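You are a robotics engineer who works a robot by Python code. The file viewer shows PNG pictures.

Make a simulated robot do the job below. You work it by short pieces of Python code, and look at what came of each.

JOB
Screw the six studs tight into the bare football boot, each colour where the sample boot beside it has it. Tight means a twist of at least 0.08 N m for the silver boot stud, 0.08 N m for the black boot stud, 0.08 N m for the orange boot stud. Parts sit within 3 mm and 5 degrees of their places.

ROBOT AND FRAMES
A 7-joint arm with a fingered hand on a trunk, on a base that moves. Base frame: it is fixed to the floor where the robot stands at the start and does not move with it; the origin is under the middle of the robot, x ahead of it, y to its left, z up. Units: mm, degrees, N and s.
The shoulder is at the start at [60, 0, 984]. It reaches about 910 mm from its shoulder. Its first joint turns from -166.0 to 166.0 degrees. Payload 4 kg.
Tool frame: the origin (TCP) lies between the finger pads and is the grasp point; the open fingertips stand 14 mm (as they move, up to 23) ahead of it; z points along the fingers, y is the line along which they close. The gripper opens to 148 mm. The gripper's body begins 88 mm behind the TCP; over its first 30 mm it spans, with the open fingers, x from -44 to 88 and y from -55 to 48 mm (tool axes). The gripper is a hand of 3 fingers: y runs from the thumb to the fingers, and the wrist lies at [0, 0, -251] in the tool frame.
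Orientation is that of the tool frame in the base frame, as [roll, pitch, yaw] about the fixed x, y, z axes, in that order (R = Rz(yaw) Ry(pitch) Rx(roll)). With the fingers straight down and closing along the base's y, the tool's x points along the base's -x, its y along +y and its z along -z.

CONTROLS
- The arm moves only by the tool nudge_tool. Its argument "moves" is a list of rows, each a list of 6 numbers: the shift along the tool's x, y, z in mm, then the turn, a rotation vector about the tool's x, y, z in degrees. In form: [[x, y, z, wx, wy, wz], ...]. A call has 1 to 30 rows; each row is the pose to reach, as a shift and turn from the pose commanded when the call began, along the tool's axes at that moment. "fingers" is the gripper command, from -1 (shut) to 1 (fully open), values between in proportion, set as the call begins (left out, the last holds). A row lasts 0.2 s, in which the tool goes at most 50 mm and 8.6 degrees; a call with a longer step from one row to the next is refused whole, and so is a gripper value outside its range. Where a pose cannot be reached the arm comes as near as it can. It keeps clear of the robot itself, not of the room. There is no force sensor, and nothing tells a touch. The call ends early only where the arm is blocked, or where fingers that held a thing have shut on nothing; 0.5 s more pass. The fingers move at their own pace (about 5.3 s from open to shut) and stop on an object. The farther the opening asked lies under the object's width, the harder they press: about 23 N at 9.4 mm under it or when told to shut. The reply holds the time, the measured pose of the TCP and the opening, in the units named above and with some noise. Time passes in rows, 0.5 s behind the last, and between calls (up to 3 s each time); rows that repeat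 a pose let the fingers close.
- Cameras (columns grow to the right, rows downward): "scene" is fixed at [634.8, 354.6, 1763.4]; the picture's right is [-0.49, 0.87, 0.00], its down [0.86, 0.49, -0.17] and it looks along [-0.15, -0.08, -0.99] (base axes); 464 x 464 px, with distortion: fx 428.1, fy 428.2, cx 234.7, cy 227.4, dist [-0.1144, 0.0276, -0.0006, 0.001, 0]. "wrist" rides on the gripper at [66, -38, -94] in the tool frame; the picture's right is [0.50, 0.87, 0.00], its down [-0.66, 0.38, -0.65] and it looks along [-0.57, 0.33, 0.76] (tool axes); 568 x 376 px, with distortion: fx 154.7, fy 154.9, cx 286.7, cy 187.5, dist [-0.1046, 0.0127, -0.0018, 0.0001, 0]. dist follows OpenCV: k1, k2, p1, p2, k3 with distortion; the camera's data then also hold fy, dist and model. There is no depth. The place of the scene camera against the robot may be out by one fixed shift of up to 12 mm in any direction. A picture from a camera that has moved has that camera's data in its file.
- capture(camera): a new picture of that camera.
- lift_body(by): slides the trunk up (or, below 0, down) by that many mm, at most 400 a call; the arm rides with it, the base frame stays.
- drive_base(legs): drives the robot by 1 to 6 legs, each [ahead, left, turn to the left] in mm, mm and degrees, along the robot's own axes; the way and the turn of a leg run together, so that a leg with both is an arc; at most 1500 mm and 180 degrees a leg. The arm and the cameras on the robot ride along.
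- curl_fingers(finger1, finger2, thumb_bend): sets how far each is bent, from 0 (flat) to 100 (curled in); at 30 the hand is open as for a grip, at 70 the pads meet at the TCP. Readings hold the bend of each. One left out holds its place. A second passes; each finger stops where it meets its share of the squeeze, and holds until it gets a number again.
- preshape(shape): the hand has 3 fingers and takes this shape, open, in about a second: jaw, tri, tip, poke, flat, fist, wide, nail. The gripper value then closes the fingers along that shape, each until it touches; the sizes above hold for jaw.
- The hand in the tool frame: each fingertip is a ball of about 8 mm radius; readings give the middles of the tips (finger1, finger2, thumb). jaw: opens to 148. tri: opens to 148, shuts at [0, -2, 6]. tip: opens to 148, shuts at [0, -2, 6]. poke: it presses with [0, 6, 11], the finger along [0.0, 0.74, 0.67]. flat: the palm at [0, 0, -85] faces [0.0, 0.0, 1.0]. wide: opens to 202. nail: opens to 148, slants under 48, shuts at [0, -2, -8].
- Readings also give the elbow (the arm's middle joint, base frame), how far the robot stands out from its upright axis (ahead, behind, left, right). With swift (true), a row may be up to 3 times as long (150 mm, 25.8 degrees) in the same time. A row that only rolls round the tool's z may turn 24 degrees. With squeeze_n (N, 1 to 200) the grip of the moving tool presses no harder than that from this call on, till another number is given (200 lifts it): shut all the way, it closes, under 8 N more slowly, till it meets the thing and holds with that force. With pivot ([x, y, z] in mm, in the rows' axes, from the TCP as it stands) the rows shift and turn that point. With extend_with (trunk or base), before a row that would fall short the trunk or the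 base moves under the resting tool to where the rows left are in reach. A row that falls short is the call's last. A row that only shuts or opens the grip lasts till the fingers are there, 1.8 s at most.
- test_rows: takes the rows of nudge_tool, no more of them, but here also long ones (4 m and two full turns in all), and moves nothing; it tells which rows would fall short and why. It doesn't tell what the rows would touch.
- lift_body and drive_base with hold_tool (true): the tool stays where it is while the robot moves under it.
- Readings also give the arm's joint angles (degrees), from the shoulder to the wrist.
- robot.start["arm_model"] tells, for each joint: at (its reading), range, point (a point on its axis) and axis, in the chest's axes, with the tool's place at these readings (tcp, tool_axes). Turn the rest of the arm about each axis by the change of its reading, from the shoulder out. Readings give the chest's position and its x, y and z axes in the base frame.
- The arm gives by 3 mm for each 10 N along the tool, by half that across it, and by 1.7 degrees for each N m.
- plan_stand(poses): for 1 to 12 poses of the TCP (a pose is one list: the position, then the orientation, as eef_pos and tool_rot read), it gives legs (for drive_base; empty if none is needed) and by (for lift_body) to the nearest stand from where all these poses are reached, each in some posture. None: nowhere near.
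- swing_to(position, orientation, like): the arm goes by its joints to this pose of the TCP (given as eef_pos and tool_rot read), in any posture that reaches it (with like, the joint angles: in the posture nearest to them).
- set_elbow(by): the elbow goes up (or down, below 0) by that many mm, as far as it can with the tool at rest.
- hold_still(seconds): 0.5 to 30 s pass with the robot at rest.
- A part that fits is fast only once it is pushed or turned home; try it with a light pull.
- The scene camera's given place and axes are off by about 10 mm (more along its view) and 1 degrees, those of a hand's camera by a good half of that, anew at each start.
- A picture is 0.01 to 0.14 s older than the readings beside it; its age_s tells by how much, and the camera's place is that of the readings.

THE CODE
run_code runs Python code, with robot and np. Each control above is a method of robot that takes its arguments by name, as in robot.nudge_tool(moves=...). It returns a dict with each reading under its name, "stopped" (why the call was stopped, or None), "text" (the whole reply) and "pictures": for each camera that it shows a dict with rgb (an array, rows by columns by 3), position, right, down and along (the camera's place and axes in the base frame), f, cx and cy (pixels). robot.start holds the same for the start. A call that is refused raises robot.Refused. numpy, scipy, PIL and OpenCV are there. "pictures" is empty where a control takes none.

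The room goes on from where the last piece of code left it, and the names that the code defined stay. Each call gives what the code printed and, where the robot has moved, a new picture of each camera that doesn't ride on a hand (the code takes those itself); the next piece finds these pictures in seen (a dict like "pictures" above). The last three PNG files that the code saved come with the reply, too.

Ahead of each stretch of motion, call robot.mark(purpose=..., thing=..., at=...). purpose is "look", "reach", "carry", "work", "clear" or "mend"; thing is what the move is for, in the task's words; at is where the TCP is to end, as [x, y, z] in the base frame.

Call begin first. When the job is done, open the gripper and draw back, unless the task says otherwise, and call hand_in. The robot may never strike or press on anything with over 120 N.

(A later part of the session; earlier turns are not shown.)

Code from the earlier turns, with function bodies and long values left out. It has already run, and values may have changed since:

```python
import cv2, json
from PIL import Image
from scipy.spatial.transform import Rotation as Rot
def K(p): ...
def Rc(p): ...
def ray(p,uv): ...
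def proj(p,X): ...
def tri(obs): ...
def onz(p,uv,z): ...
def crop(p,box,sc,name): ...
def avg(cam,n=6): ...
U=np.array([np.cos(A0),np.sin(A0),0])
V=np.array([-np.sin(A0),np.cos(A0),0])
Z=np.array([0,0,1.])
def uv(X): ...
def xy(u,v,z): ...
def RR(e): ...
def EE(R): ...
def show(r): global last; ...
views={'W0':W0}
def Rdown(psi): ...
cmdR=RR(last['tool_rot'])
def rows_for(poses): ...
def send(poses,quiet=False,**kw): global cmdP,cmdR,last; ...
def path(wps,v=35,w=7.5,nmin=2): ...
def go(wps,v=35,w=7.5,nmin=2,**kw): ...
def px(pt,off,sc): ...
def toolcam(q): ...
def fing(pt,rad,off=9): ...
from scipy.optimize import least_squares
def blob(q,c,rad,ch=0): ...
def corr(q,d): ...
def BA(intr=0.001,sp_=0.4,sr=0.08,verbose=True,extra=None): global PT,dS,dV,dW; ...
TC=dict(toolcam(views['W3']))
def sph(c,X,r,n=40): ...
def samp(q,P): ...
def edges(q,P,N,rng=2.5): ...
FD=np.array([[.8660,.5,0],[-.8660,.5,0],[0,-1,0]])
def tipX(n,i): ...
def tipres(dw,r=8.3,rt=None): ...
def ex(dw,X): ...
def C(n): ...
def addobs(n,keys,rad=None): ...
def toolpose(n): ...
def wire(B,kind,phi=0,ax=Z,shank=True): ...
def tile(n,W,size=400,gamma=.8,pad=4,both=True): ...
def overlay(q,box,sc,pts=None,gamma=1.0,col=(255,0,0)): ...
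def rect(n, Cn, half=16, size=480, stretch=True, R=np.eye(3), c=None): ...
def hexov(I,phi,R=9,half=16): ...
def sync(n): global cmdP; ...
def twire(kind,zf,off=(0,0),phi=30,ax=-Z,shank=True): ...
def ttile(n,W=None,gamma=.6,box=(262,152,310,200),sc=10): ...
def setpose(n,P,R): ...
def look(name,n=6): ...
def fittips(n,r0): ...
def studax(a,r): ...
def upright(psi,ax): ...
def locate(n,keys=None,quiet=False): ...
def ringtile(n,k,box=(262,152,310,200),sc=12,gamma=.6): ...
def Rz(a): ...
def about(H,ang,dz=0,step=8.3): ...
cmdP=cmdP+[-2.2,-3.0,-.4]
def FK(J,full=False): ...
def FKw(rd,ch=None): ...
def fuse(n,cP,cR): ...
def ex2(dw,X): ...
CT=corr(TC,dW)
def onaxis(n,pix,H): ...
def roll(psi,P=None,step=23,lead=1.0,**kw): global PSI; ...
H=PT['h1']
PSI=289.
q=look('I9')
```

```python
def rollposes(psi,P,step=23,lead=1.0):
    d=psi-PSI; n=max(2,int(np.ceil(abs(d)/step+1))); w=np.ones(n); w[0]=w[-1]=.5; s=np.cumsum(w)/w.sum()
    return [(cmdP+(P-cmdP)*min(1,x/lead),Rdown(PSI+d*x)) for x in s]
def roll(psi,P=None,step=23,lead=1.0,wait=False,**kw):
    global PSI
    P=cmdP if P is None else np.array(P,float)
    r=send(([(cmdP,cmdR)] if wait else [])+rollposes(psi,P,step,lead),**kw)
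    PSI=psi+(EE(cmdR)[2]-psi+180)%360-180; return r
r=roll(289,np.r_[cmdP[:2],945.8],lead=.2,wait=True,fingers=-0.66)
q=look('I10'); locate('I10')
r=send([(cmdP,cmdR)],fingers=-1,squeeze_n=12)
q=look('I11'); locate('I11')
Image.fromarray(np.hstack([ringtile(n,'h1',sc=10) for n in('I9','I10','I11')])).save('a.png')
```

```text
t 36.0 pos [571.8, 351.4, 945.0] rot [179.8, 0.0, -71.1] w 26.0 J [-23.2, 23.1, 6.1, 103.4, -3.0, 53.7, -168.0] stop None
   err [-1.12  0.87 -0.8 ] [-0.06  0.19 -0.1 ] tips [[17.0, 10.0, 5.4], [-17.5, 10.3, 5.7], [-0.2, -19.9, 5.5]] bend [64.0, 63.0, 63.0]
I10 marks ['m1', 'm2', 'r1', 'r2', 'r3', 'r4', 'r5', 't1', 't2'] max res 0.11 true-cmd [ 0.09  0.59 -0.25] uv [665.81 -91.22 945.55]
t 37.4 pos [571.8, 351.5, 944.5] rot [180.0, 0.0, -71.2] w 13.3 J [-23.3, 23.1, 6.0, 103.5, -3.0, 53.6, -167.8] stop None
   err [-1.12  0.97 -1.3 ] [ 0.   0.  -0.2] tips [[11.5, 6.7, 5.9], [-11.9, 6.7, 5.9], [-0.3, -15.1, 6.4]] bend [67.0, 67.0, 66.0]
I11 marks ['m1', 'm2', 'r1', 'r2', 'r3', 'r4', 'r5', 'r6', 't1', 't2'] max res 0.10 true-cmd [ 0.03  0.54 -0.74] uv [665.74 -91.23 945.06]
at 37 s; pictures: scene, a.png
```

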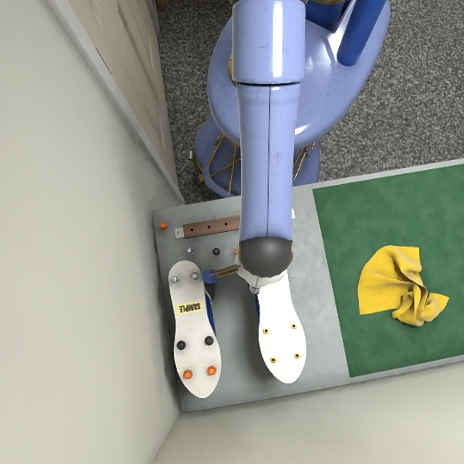

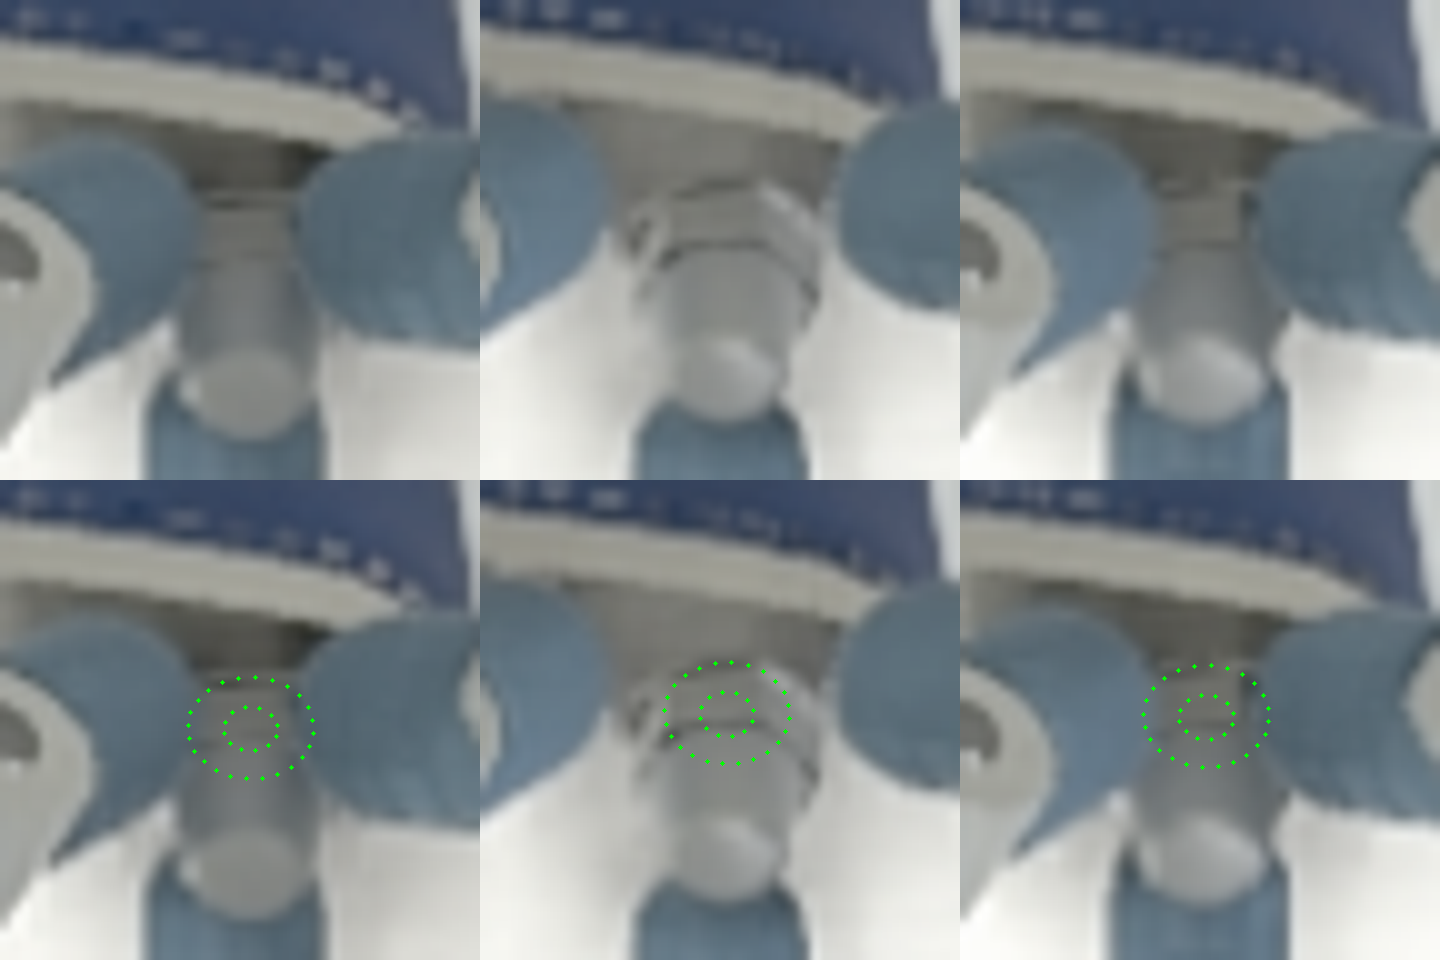

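```python
ns=[]
for i in range(3):
    r=roll(PSI-120,cmdP-Z*.15); n='J%d'%i; look(n); locate(n); ns.append(n)
    if r['stopped'] or r['grip_width']>15.5: break
Image.fromarray(np.hstack([ringtile(n,'h1',sc=10) for n in ns])).save('a.png')
```

```text
t 39.2 pos [571.6, 351.2, 944.5] rot [-179.9, 0.1, 168.8] w 13.1 J [-43.4, 23.9, -19.0, 103.7, 9.3, 53.8, -58.2] stop None
   err [-1.32  0.67 -1.15] [-0.12 -0.08 -0.2 ] tips [[11.5, 6.7, 5.9], [-11.9, 6.7, 5.9], [-0.3, -15.1, 6.4]] bend [67.0, 67.0, 66.0]
J0 marks ['m1', 'r1', 'r2', 'r3', 'r4', 'r5', 'r6', 't1'] max res 0.23 true-cmd [-0.22 -0.04 -0.71] uv [665.18 -91.52 944.94]
t 41.0 pos [571.7, 351.3, 944.5] rot [179.9, 0.2, 48.8] w 13.1 J [-62.8, 29.7, -45.1, 103.5, 24.7, 57.3, 49.2] stop None
   err [-1.22  0.77 -1.  ] [-0.22  0.06 -0.2 ] tips [[11.5, 6.7, 5.9], [-13.1, 6.1, 5.7], [-0.3, -15.1, 6.4]] bend [67.0, 67.0, 66.0]
J1 marks ['m1', 'r1', 'r6'] max res 0.15 true-cmd [-0.11 -0.22 -0.8 ] uv [665.15 -91.73 944.7 ]
t 42.8 pos [571.6, 351.3, 943.7] rot [-180.0, 0.2, -71.1] w 13.2 J [-77.9, 44.3, -71.6, 103.7, 46.1, 67.5, 152.6] stop None
   err [-1.32  0.77 -1.65] [ 0.19  0.06 -0.1 ] tips [[13.5, 6.2, 6.3], [-12.4, 7.3, 6.1], [-0.3, -15.1, 6.4]] bend [67.0, 67.0, 66.0]
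J2 marks ['m1', 'm2', 'r1', 'r2', 'r3', 'r4', 'r5', 'r6', 't1', 't2'] max res 0.16 true-cmd [ 0.01  0.72 -0.41] uv [665.84 -91.08 944.94]
at 43 s; pictures: scene, a.png
```

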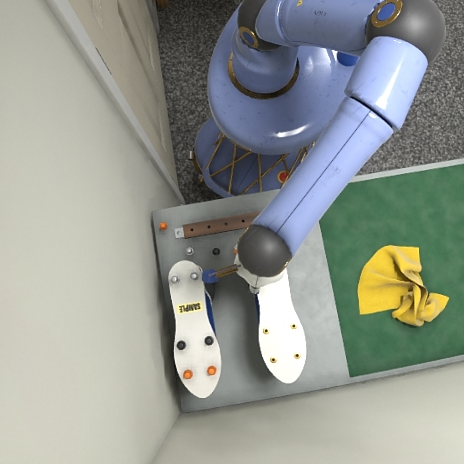

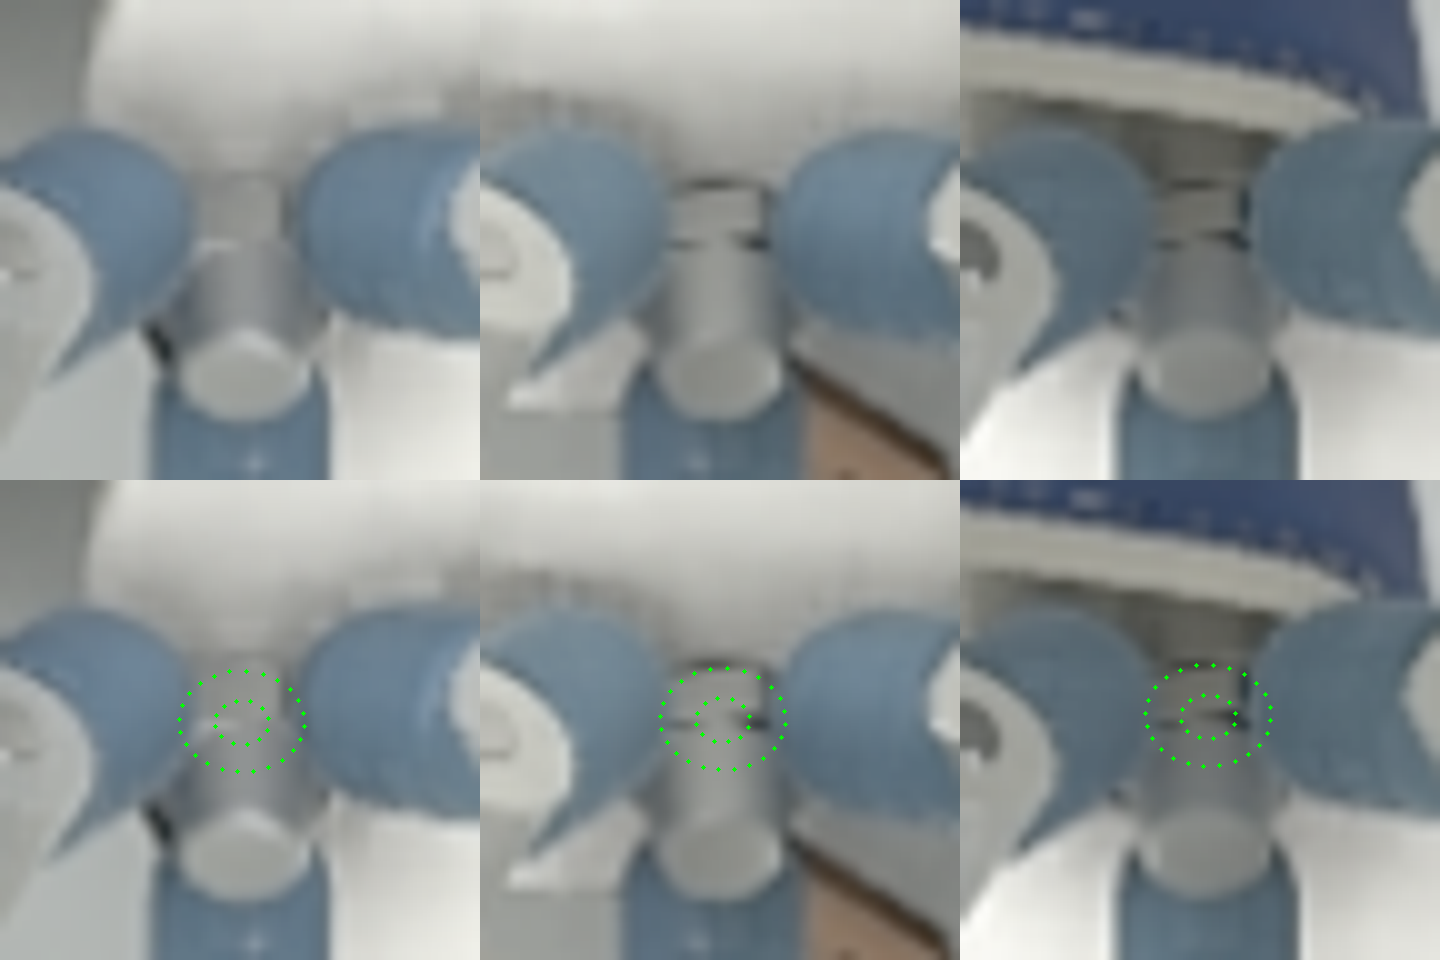

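```python
r=roll(289,np.r_[cmdP[:2],945.8],lead=.2,wait=True,fingers=-0.66)
q=look('J3'); locate('J3')
r=send([(cmdP,cmdR)],fingers=-1,squeeze_n=12)
ns=['J3']
for i in range(2):
    r=roll(PSI-180,cmdP-Z*.2); n='J%d'%(i+4); look(n); locate(n); ns.append(n)
    if r['stopped'] or r['grip_width']>15.5: break
Image.fromarray(np.hstack([ringtile(n,'h1',sc=10) for n in ns])).save('a.png')
```

```text
t 47.7 pos [572.2, 351.2, 944.8] rot [179.9, -0.2, -71.0] w 25.1 J [-24.0, 23.0, 5.3, 103.7, -2.8, 53.5, -168.3] stop None
   err [-0.72  0.67 -1.  ] [-0.22  0.03 -0.  ] tips [[17.1, 10.3, 6.2], [-17.9, 9.4, 6.2], [0.3, -19.7, 5.9]] bend [63.0, 63.0, 63.0]
J3 marks ['m1', 'm2', 'r1', 'r2', 'r3', 'r4', 'r5', 't1', 't2'] max res 0.23 true-cmd [-0.71  0.03 -0.37] uv [664.84 -91.16 945.43]
t 49.0 pos [572.7, 351.0, 943.8] rot [179.8, -0.1, -71.2] w 14.4 J [-24.0, 23.1, 5.2, 103.6, -2.7, 53.5, -168.1] stop None
   err [-0.22  0.47 -2.  ] [-0.16  0.16 -0.2 ] tips [[11.8, 7.0, 5.2], [-12.4, 8.0, 6.2], [0.3, -14.6, 5.1]] bend [67.0, 67.0, 66.0]
t 51.2 pos [572.2, 351.2, 943.9] rot [-179.7, -0.2, 108.8] w 12.8 J [-53.3, 26.1, -32.1, 103.6, 16.8, 55.3, -4.4] stop None
   err [-0.72  0.67 -1.7 ] [ 0.09  0.35 -0.2 ] tips [[11.7, 7.5, 6.4], [-12.2, 7.5, 6.9], [-0.3, -13.9, 6.5]] bend [67.0, 67.0, 66.0]
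J4 marks ['h2', 'm1', 'm2', 'r2', 'r3', 'r4', 'r5', 'r6', 't1', 't2'] max res 0.55 true-cmd [-0.5  -0.23 -0.68] uv [664.84 -91.48 944.92]
t 53.4 pos [572.6, 347.6, 948.9] rot [-179.8, -0.3, -71.5] w 11.4 J [-78.1, 43.9, -71.9, 103.7, 45.2, 67.3, 153.3] stop None
   err [-0.32 -2.93  3.5 ] [-0.22 -0.29 -0.5 ] tips [[6.6, 3.3, 2.4], [-3.0, 12.6, 3.8], [-0.3, -9.8, 5.2]] bend [71.0, 70.0, 67.0]
J5 marks ['m1', 'm2', 'r1', 'r2', 'r3', 'r4', 'r5', 'r6', 't1', 't2'] max res 0.12 true-cmd [ 0.53 -3.32  3.54] uv [663.68 -94.54 948.94]
at 53 s; pictures: scene, a.png
```

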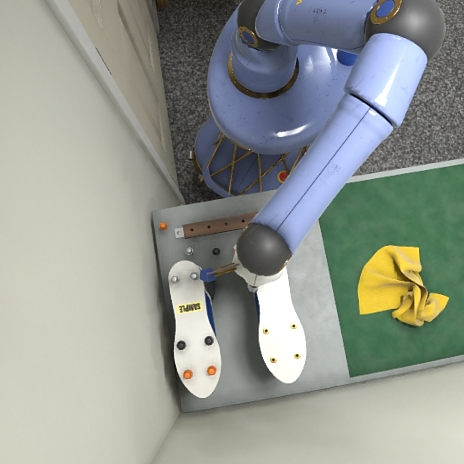

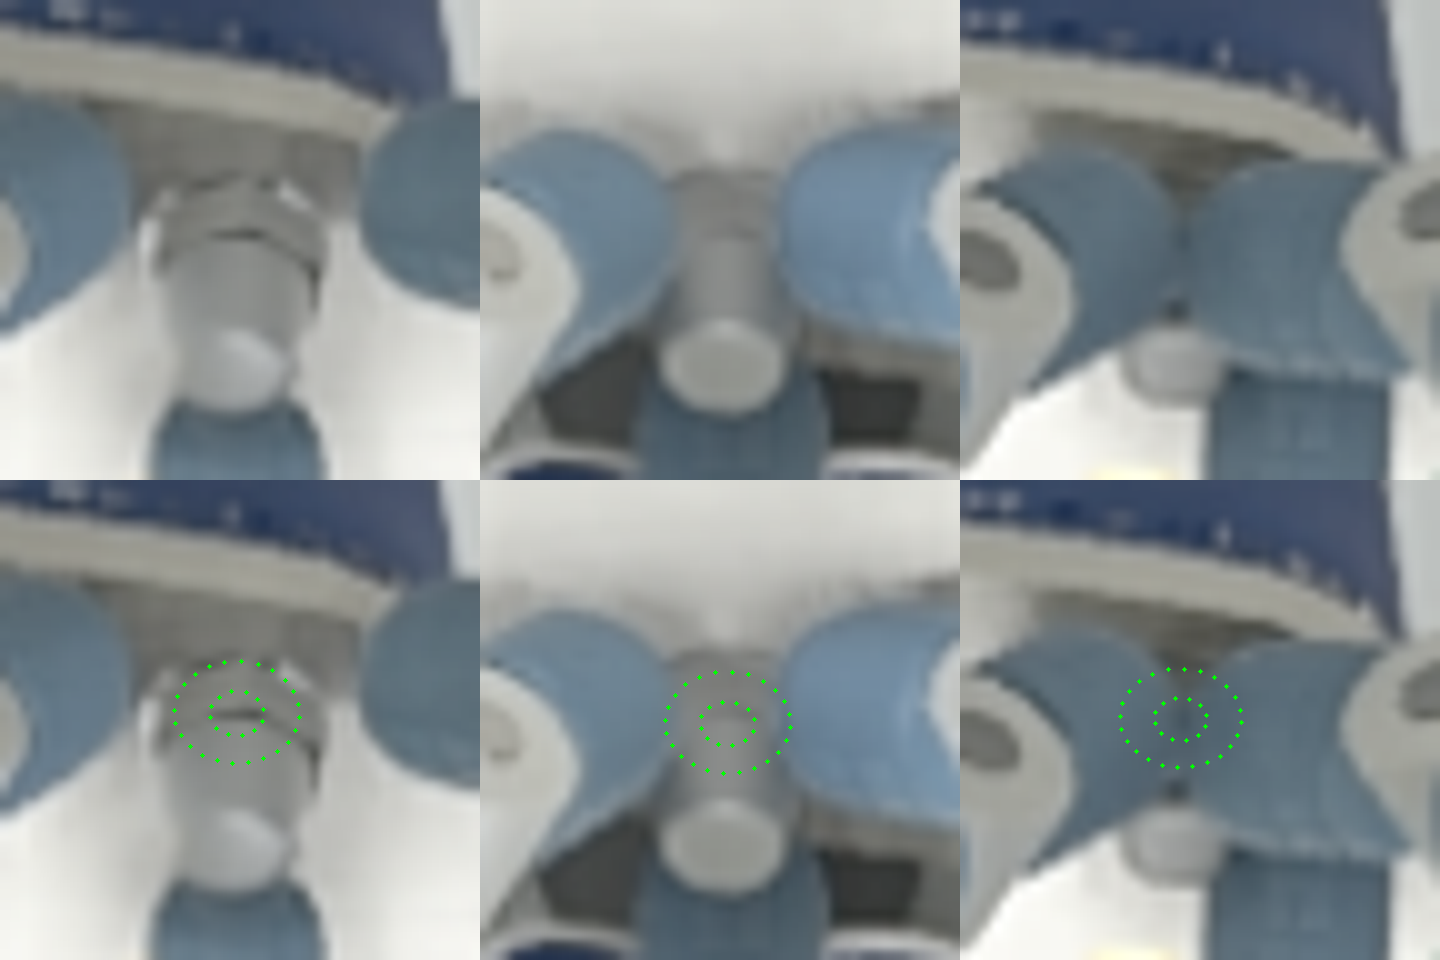

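```python
r=roll(169,np.r_[cmdP[:2],945.8],lead=.2,wait=True,fingers=-0.62)
q=look('J6',10); locate('J6')
def hexview(n,k,z,size=480,phi=None):
    P,R=toolpose(n); cam=np.degrees(np.arctan2(*(C(n)['position']-PT[k])[[1,0]]))
    return hexov(rect(n,PT[k]+Z*z,size=size,R=Rz(cam-90)),30,8.6),cam
a,cam=hexview('J6','h1',8); print(cam)
Image.fromarray(np.hstack([ringtile('J6','h1',sc=10),np.vstack([a,hexview('J3','h1',9)[0]])])).save('a.png')
```

```text
t 57.5 pos [573.7, 350.0, 944.9] rot [-180.0, -0.1, 169.0] w 28.3 J [-42.4, 23.9, -18.0, 103.5, 8.9, 54.1, -58.0] stop None
   err [ 0.78 -0.53 -0.9 ] [ 0.02  0.1  -0.  ] tips [[18.6, 11.6, 5.2], [-18.9, 10.8, 6.1], [0.2, -21.2, 6.5]] bend [62.0, 63.0, 62.0]
J6 marks ['m1', 'r1', 'r2', 'r3', 'r4', 'r5', 'r6', 't1'] max res 0.41 true-cmd [ 0.41 -0.33 -0.18] uv [665.48 -92.14 945.62]
-160.9170769741791
at 57 s; pictures: scene, a.png
```

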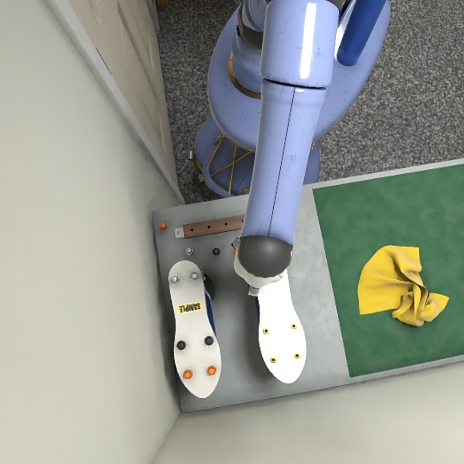

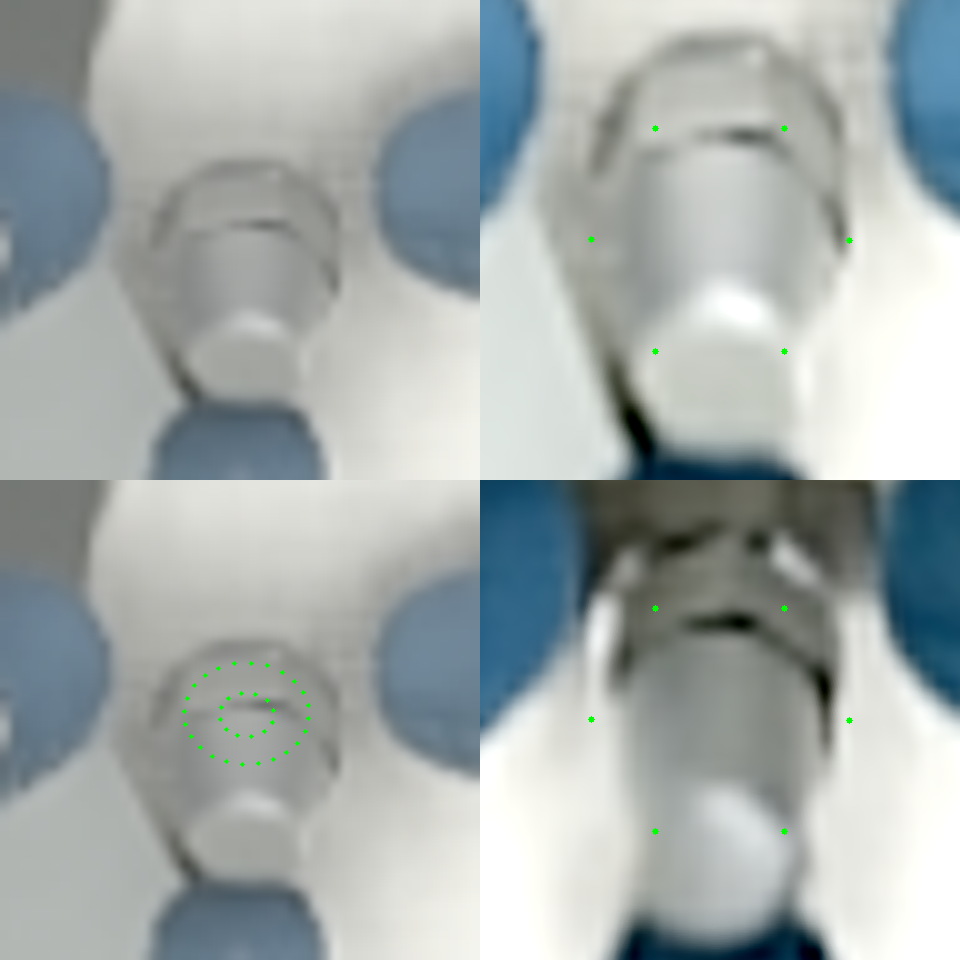

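```python
def relpose(n0,n1):
    # small rigid change of the hand between two pictures, from the same marks
    ks=[k for k in views[n0]['ob'] if k in views[n1]['ob']]; X=np.array([PT[k] for k in ks]); P,R=toolpose(n0)
    d=np.array([views[n1]['ob'][k]-views[n0]['ob'][k] for k in ks])
    def pr(x): return proj(CT,(X-P-x[:3])@(Rot.from_rotvec(x[3:],degrees=True).as_matrix()@R))
    s=least_squares(lambda x:np.r_[(pr(x)-pr(np.zeros(6))-d).ravel()/.05,x[3:5]/.3],np.zeros(6),loss='soft_l1'); sd=np.sqrt(np.diag(np.linalg.inv(s.jac.T@s.jac)))
    print(n0,'->',n1,'shift',s.x[:3],'rot',s.x[3:],'sd yaw %.3f'%sd[5]); return s.x
r=send([(cmdP,cmdR)],fingers=-1,squeeze_n=20); look('J7'); locate('J7')
r=roll(PSI-22,step=8); look('J8'); locate('J8')
r=send([(cmdP,cmdR)],fingers=-.62); look('J9',10); locate('J9')
relpose('J6','J7');relpose('J7','J8');relpose('J8','J9')
Image.fromarray(np.hstack([ringtile('J8','h1',sc=10),ringtile('J9','h1',sc=10),np.vstack([hexview('J6','h1',7.5)[0],hexview('J9','h1',7.5)[0]])])).save('a.png')
```

```text
t 58.9 pos [573.7, 350.0, 945.1] rot [-179.9, -0.1, 168.8] w 13.5 J [-42.5, 23.9, -18.0, 103.4, 8.9, 54.2, -57.9] stop None
   err [ 0.78 -0.53 -0.7 ] [-0.08  0.12 -0.2 ] tips [[12.1, 6.4, 4.5], [-12.0, 5.7, 6.2], [0.1, -13.0, 4.8]] bend [67.0, 67.0, 66.0]
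J7 marks ['m1', 'r1', 'r2', 'r3', 'r4', 'r5', 'r6', 't1'] max res 0.59 true-cmd [ 0.14 -0.15 -0.22] uv [665.38 -91.83 945.58]
t 60.1 pos [572.8, 350.2, 949.2] rot [179.7, -0.1, 146.9] w 13.7 J [-47.1, 24.3, -24.0, 103.4, 12.1, 54.6, -38.8] stop None
   err [-0.12 -0.33  3.4 ] [ 0.31 -0.08 -0.1 ] tips [[11.6, 2.0, 3.4], [-6.8, 7.1, 3.6], [0.4, -10.6, 3.4]] bend [69.0, 70.0, 67.0]
J8 marks ['m2', 'r1', 'r2', 'r3', 'r4', 'r5', 'r6', 't2'] max res 0.18 true-cmd [ 0.98 -0.35  2.79] uv [665.91 -92.52 948.59]
t 61.4 pos [573.8, 350.7, 945.4] rot [179.9, 0.0, 147.0] w 28.7 J [-47.2, 24.5, -24.0, 103.6, 12.1, 54.3, -38.7] stop None
   err [ 0.88  0.17 -0.4 ] [ 0.08 -0.05 -0.  ] tips [[18.1, 10.9, 5.9], [-19.2, 10.4, 6.0], [-0.3, -22.1, 5.8]] bend [62.0, 62.0, 62.0]
J9 marks ['r1', 'r2', 'r3', 'r4', 'r5', 'r6', 't2'] max res 0.22 true-cmd [ 0.62  0.19 -0.59] uv [665.97 -91.87 945.21]
J6 -> J7 shift [-0.47  0.22 -0.15] rot [-0.09 -0.1  -0.17] sd yaw 0.021
J7 -> J8 shift [2.45 0.22 3.79] rot [  0.29   0.48 -21.88] sd yaw 0.070
J8 -> J9 shift [-0.35  0.52 -3.29] rot [-0.21  0.02  0.03] sd yaw 0.017
at 61 s; pictures: scene, a.png
```

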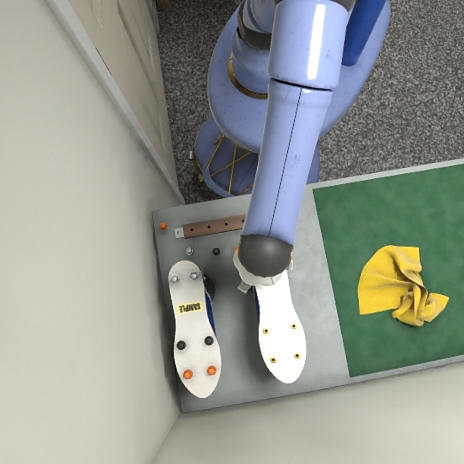

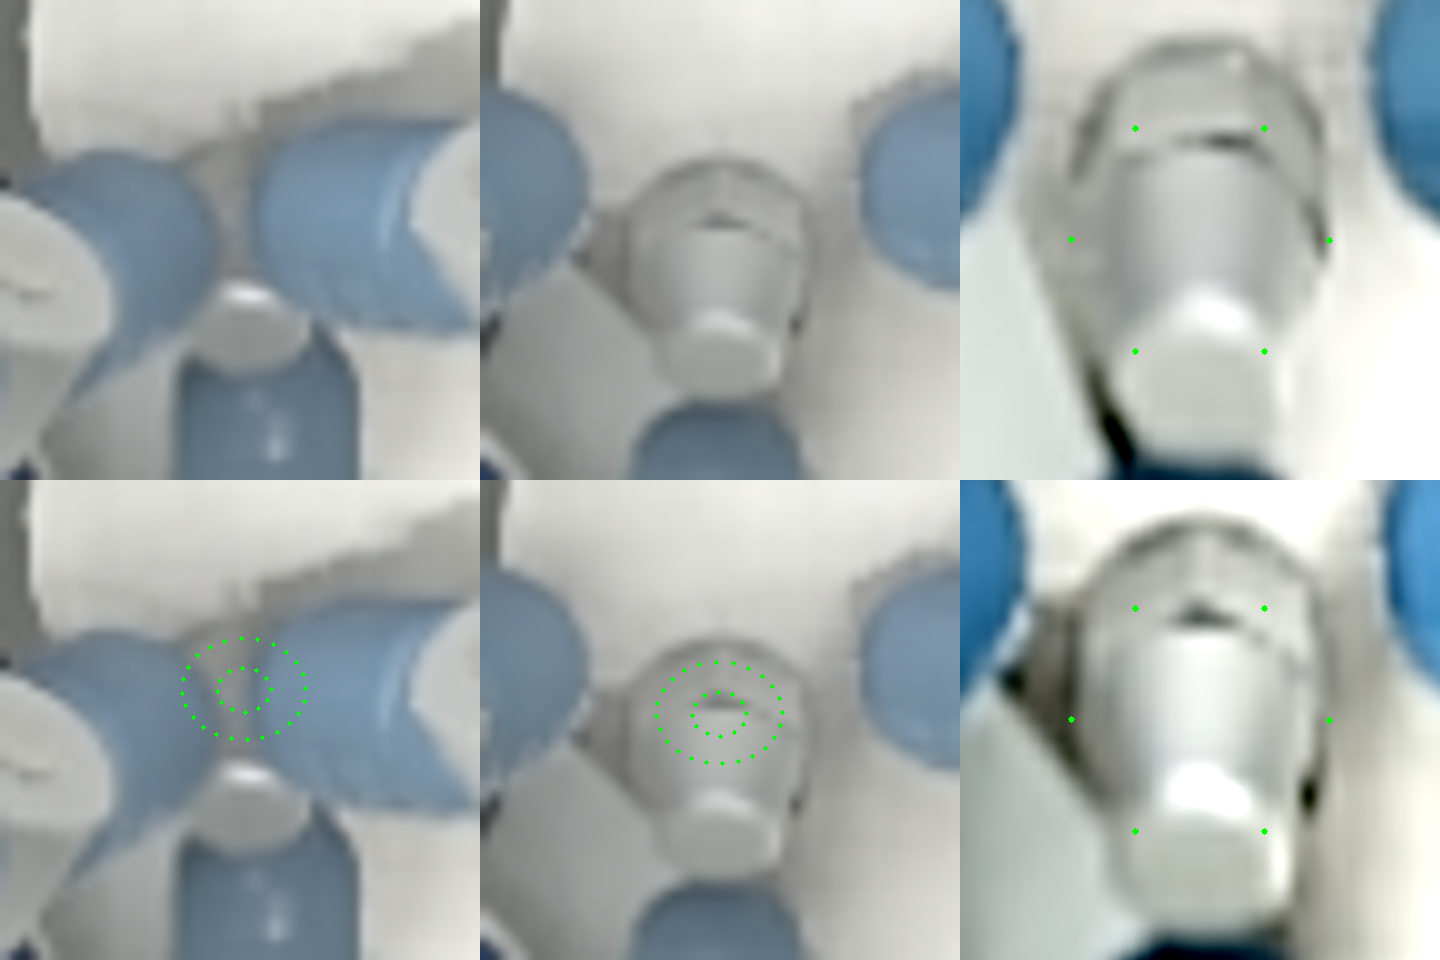

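```python
def pnp(n,sr=1.):
    q=views[n]; ks=list(q['ob']); X=np.array([PT[k] for k in ks]); O=np.array([q['ob'][k] for k in ks]); P,R=q['cmd']
    s=least_squares(lambda x:np.r_[(proj(CT,(X-P-x[:3])@(Rot.from_rotvec(x[3:],degrees=True).as_matrix()@R))-O).ravel()/.08,x[3:]/sr],np.zeros(6),loss='soft_l1'); sd=np.sqrt(np.diag(np.linalg.inv(s.jac.T@s.jac)))
    return s.x,sd
for n in ['I5','I6','I7','I8','I9','I10','I11']+['J%d'%i for i in range(10)]:
    x,sd=pnp(n); rd=views[n]['read']; P,R=FK(rd['joint angles']); T=np.array(rd['fingertips']); raw=views[n]['raw']
    print(n,'pos',uv(x[:3]),'rot',uv(x[3:]),'sd %.2f'%sd[5],'fk yaw %.2f'%(Rot.from_matrix(R@views[n]['cmd'][1].T).as_rotvec(degrees=True)[2]+.26),'cam yaw %.2f'%Rot.from_matrix(Rc(raw)@Rc(TC).T@views[n]['cmd'][1].T).as_rotvec(degrees=True)[2],'side',np.cross(FD,T)[:,2])
```

```text
I5 pos [2.54 1.21 0.98] rot [ 0.11 -0.19 -0.06] sd 0.03 fk yaw -0.10 cam yaw -0.03 side [-1.13  0.79 -0.4 ]
I6 pos [0.08 0.09 0.41] rot [ 0.32 -0.11  0.05] sd 0.03 fk yaw 0.09 cam yaw 0.08 side [ 0.07 -1.07 -0.4 ]
I7 pos [ 0.1  -0.74  0.18] rot [ 0.46 -0.19  0.06] sd 0.04 fk yaw -0.02 cam yaw 0.03 side [-0.96  0.41 -0.9 ]
I8 pos [-0.97  0.6  -0.57] rot [-0.13 -0.16 -0.41] sd 0.05 fk yaw -0.32 cam yaw -0.25 side [-0.86  0.96 -0.6 ]
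I9 pos [ 0.83  0.02 -0.1 ] rot [-0.07 -0.41 -0.23] sd 0.04 fk yaw -0.25 cam yaw -0.28 side [-0.    0.96 -0.6 ]
I10 pos [ 0.38  0.33 -0.23] rot [ 0.09  0.08 -0.17] sd 0.04 fk yaw -0.15 cam yaw -0.09 side [ 0.16 -0.17 -0.2 ]
I11 pos [ 0.34  0.31 -0.73] rot [ 0.11  0.05 -0.28] sd 0.03 fk yaw -0.34 cam yaw -0.32 side [ 0.05  0.15 -0.3 ]
J0 pos [-0.57  0.3  -0.91] rot [-0.26 -0.22 -0.18] sd 0.04 fk yaw -0.13 cam yaw -0.20 side [ 0.05  0.15 -0.3 ]
J1 pos [-0.76  0.04 -0.34] rot [ 0.09 -0.08 -0.05] sd 0.10 fk yaw -0.24 cam yaw -0.16 side [ 0.05  1.27 -0.3 ]
J2 pos [ 0.34  0.48 -0.41] rot [ 0.23 -0.19 -0.16] sd 0.03 fk yaw -0.18 cam yaw -0.09 side [-1.38 -0.12 -0.3 ]
J3 pos [-0.66  0.45 -0.39] rot [-0.13  0.11 -0.02] sd 0.04 fk yaw 0.10 cam yaw 0.00 side [0.37 0.81 0.3 ]
J4 pos [-0.66  0.46 -0.59] rot [-0.01  0.13 -0.4 ] sd 0.06 fk yaw -0.25 cam yaw -0.21 side [ 0.65 -0.4  -0.3 ]
J5 pos [-1.78 -3.01  3.55] rot [-0.3  -0.12 -0.55] sd 0.03 fk yaw -0.55 cam yaw -0.56 side [-0.44 -9.41 -0.3 ]
J6 pos [-0.37 -0.36 -0.3 ] rot [-0.04 -0.09 -0.09] sd 0.05 fk yaw -0.15 cam yaw -0.06 side [0.75 0.1  0.2 ]
J7 pos [-0.54  0.06 -0.44] rot [-0.14 -0.08 -0.25] sd 0.04 fk yaw -0.14 cam yaw -0.21 side [-0.51  1.06  0.1 ]
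J8 pos [ 1.12 -1.06  2.9 ] rot [ 0.33 -0.08 -0.07] sd 0.04 fk yaw 0.02 cam yaw -0.01 side [-4.07 -2.75  0.4 ]
J9 pos [ 0.91 -0.3  -0.48] rot [ 0.11 -0.   -0.04] sd 0.05 fk yaw -0.01 cam yaw 0.07 side [ 0.39  0.59 -0.3 ]
at 61 s; pictures: none, as the robot has not moved
```

```python
def side(r=None): T=np.array((r or last)['fingertips']); return np.cross(FD,T)[:,2]
r=roll(174,np.r_[cmdP[:2],945.2])
r=send([(cmdP,cmdR)],fingers=-1,squeeze_n=15); look('K0'); locate('K0')
r=roll(PSI-10,cmdP-Z*1.0,step=4); print(side()); look('K1'); locate('K1')
Image.fromarray(np.hstack([ringtile(n,'h1',sc=10) for n in('K0','K1')])).save('a.png')
relpose('K0','K1')
```

```text
t 62.4 pos [573.2, 348.8, 944.9] rot [179.7, 0.1, 173.9] w 27.8 J [-42.0, 23.7, -17.5, 103.6, 8.8, 53.8, -63.0] stop None
   err [ 0.28 -1.73 -0.3 ] [ 0.29 -0.13 -0.1 ] tips [[18.1, 10.9, 5.9], [-19.0, 11.1, 6.0], [-0.3, -22.1, 5.8]] bend [62.0, 63.0, 62.0]
t 63.7 pos [572.5, 351.2, 945.7] rot [179.8, 0.2, 173.7] w 13.9 J [-42.1, 23.8, -17.6, 103.7, 8.8, 53.7, -62.8] stop None
   err [-0.42  0.67  0.5 ] [ 0.18 -0.22 -0.3 ] tips [[13.2, 7.2, 5.1], [-11.3, 6.1, 5.4], [0.9, -13.5, 4.8]] bend [67.0, 67.0, 66.0]
K0 marks ['m1', 'r1', 'r2', 'r3', 'r4', 'r5', 't1'] max res 0.09 true-cmd [ 0.44 -0.   -0.34] uv [665.71 -91.91 944.86]
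t 65.0 pos [572.8, 351.1, 945.6] rot [179.8, 0.1, 163.9] w 13.9 J [-43.5, 23.9, -19.3, 103.8, 9.7, 53.7, -53.6] stop None
   err [-0.12  0.57  1.4 ] [ 0.16 -0.15 -0.1 ] tips [[12.7, 6.3, 4.5], [-10.2, 7.6, 4.6], [0.9, -13.5, 4.8]] bend [67.0, 68.0, 66.0]
[-0.89 -1.48  0.9 ]
K1 marks ['m1', 'r1', 'r2', 'r3', 'r4', 'r5', 'r6', 't1'] max res 0.29 true-cmd [ 0.88 -0.03  0.52] uv [666.04 -92.21 944.72]
K0 -> K1 shift [ 0.46  0.1  -0.06] rot [-0.01 -0.02 -9.86] sd yaw 0.027
at 65 s; pictures: scene, a.png
```

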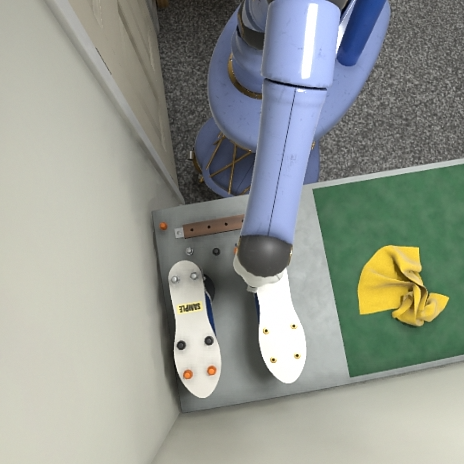

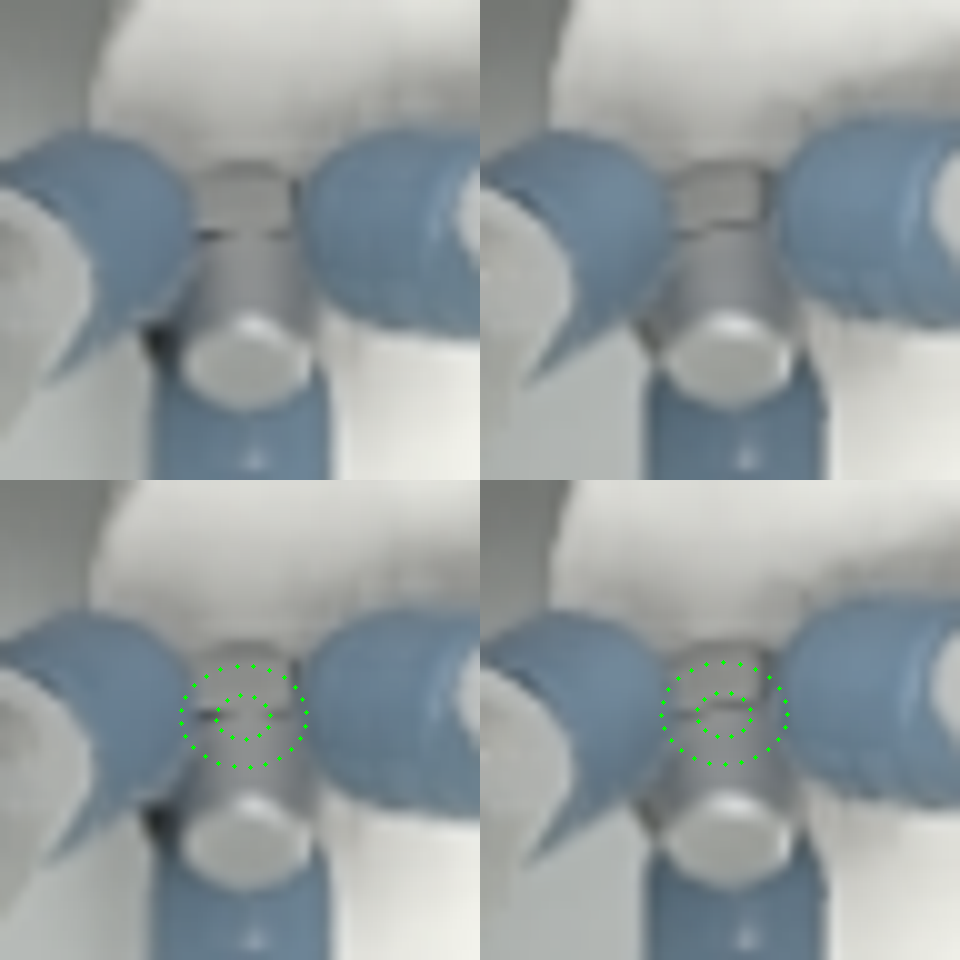

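```python
look('K1b'); locate('K1b'); relpose('K1','K1b')
r=roll(PSI-10,cmdP-Z*1.0,step=4); print(side()); look('K2'); locate('K2'); relpose('K1b','K2')
r=robot.hold_still(seconds=.5); show(r); look('K2b'); locate('K2b'); relpose('K2','K2b')
r=send([(cmdP,cmdR)],fingers=-.55); look('K3',10); locate('K3'); relpose('K2b','K3')
Image.fromarray(np.hstack([ringtile(n,'h1',sc=10) for n in('K1b','K2b','K3')])).save('a.png')
```

```text
K1b marks ['m1', 'r1', 'r2', 'r3', 'r4', 'r5', 'r6', 't1'] max res 0.30 true-cmd [ 0.88 -0.02  0.52] uv [666.04 -92.2  944.72]
K1 -> K1b shift [-0.01  0.   -0.01] rot [-0. -0.  0.] sd yaw 0.016
t 66.2 pos [572.9, 350.8, 945.5] rot [179.9, -0.1, 154.2] w 14.4 J [-44.5, 24.4, -20.9, 103.4, 10.7, 54.3, -45.0] stop None
   err [-0.02  0.27  2.3 ] [0.13 0.05 0.2 ] tips [[14.3, 5.3, 4.9], [-10.2, 7.6, 4.6], [0.9, -13.5, 4.8]] bend [67.0, 68.0, 66.0]
[-2.56 -1.48  0.9 ]
K2 marks ['r1', 'r2', 'r3', 'r4', 'r5', 'r6'] max res 0.36 true-cmd [ 0.95 -0.37  1.21] uv [665.87 -92.51 944.41]
K1b -> K2 shift [-0.73 -0.54  0.15] rot [ 0.09  0.09 -9.62] sd yaw 0.098
t 66.7 pos [572.8, 350.8, 945.5] rot [179.9, -0.3, 154.3] w 14.4 J [-44.6, 24.4, -20.9, 103.4, 10.7, 54.3, -45.0] stop None
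K2b marks ['r1', 'r2', 'r3', 'r4', 'r5', 'r6'] max res 0.44 true-cmd [ 0.95 -0.32  1.28] uv [665.9  -92.48 944.48]
K2 -> K2b shift [-0.09  0.05  0.02] rot [-0.    0.    0.02] sd yaw 0.031
t 68.2 pos [573.8, 350.4, 943.7] rot [179.9, -0.1, 154.0] w 39.6 J [-44.6, 24.4, -21.0, 103.5, 10.8, 54.1, -44.8] stop None
   err [ 0.88 -0.13  0.5 ] [ 0.13  0.05 -0.  ] tips [[23.4, 14.7, 5.0], [-23.4, 13.0, 5.2], [0.3, -26.4, 5.8]] bend [60.0, 60.0, 60.0]
K3 marks ['m1', 'r1', 'r2', 'r3', 'r4', 'r5', 'r6'] max res 0.61 true-cmd [ 0.91 -0.77  1.39] uv [665.58 -92.8  944.59]
K2b -> K3 shift [-0.31  0.09 -1.07] rot [-0.21 -0.16 -0.23] sd yaw 0.041
at 68 s; pictures: scene, a.png
```

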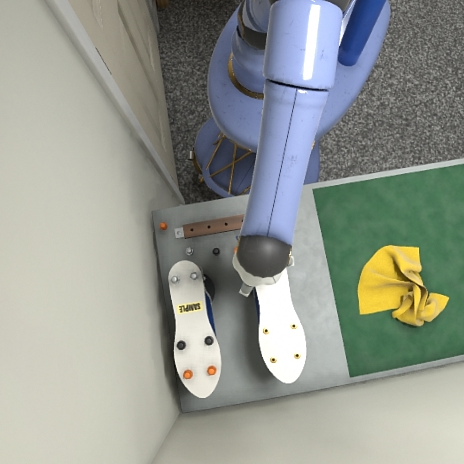

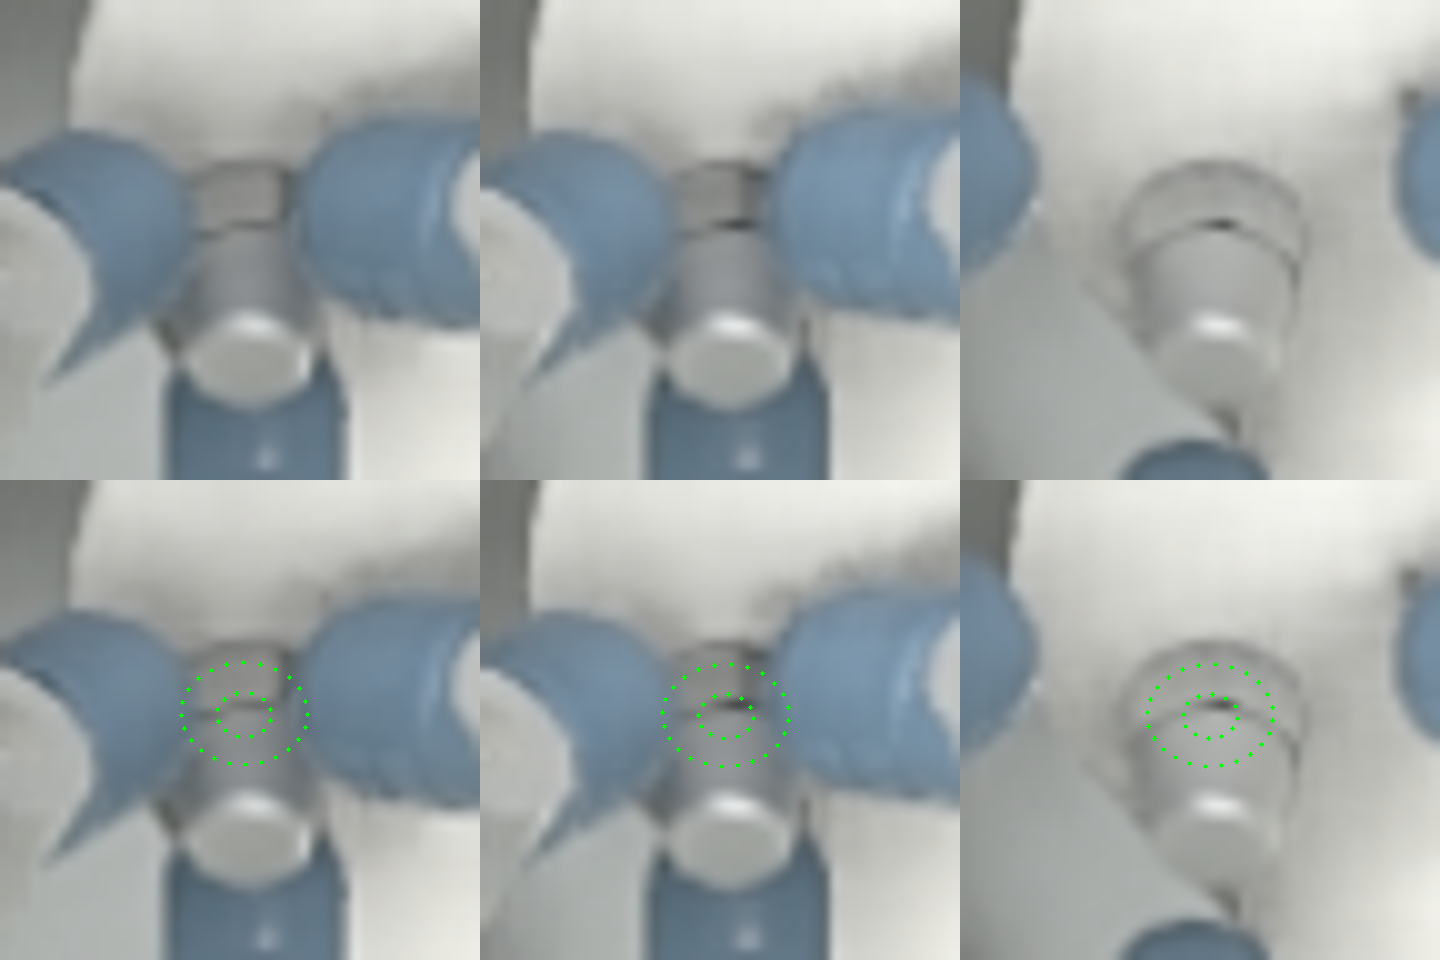

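```python
def vline(ob):
    A=[];b=[]
    for n,pt in ob:
        o,d=ray(C(n),pt); o=uv(o);d=uv(d); nn=np.array([-d[1],d[0]]);nn/=np.linalg.norm(nn); A.append(nn);b.append(nn@o[:2])
    A=np.array(A);b=np.array(b);x=np.linalg.lstsq(A,b,rcond=None)[0]; return x,A@x-b
print('architrave',vline([('S0',px((145,0),(0,0),3)),('S0',px((345,312),(0,0),3)),('W0',px((0,480),(100,0),4)),('W0',px((0,286),(0,0),2))]))
print('corner',vline([('S0',px((530,1255),(0,0),3)),('S0',px((458,1388),(0,0),3)),('W1',px((445,648),(100,60),4))]))
def ortho(n,z,ur,vr,sc=4):
    us=np.arange(ur[0],ur[1],1/sc);vs=np.arange(vr[0],vr[1],1/sc);gv,gu=np.meshgrid(vs,us)
    X=gu.reshape(-1,1)*U+gv.reshape(-1,1)*V+Z*z; c=C(n); cc=(X-c['position'])@Rc(c); bad=(cc[:,2]<1)|(np.hypot(cc[:,0],cc[:,1])/cc[:,2]>2.6)
    P=proj(c,X);P[bad]=-10;P=P.reshape(*gu.shape,2).astype(np.float32)
    I=np.ascontiguousarray((255*(np.clip(cv2.remap(views[n]['flt'],P[...,0],P[...,1],cv2.INTER_CUBIC),0,255)/255)**.8).astype(np.uint8))
    for u_ in range(int(np.ceil(ur[0]/20))*20,ur[1],20):
        cv2.putText(I,str(u_),(0,(u_-ur[0])*sc+4),0,.4,(255,0,0))
        for v_ in range(int(np.ceil(vr[0]/20))*20,vr[1],20):
            cv2.circle(I,((v_-vr[0])*sc,(u_-ur[0])*sc),1,(255,0,0),-1); cv2.putText(I,str(v_),((v_-vr[0])*sc-18,10),0,.4,(255,0,0))
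    return I
Image.fromarray(np.hstack([ortho(n,780.3,(470,720),(-350,-250)) for n in('S0','W2','W3','W4')])).save('a.png')
Image.fromarray(np.vstack([ortho(n,929,(600,720),(-300,-10)) for n in('S0','W2','W3')])).save('b.png')
Image.fromarray(np.vstack([ortho(n,780.3,(890,990),(-340,-10)) for n in('S0','I9','W1')])).save('c.png')
```

```text
architrave (array([ 312.96, -322.25]), array([ 0.59, -0.59, -0.38,  0.38]))
corner (array([ 965.13, -316.35]), array([ 1.67, -1.15, -0.52]))
at 68 s; pictures: a.png, b.png, c.png
```

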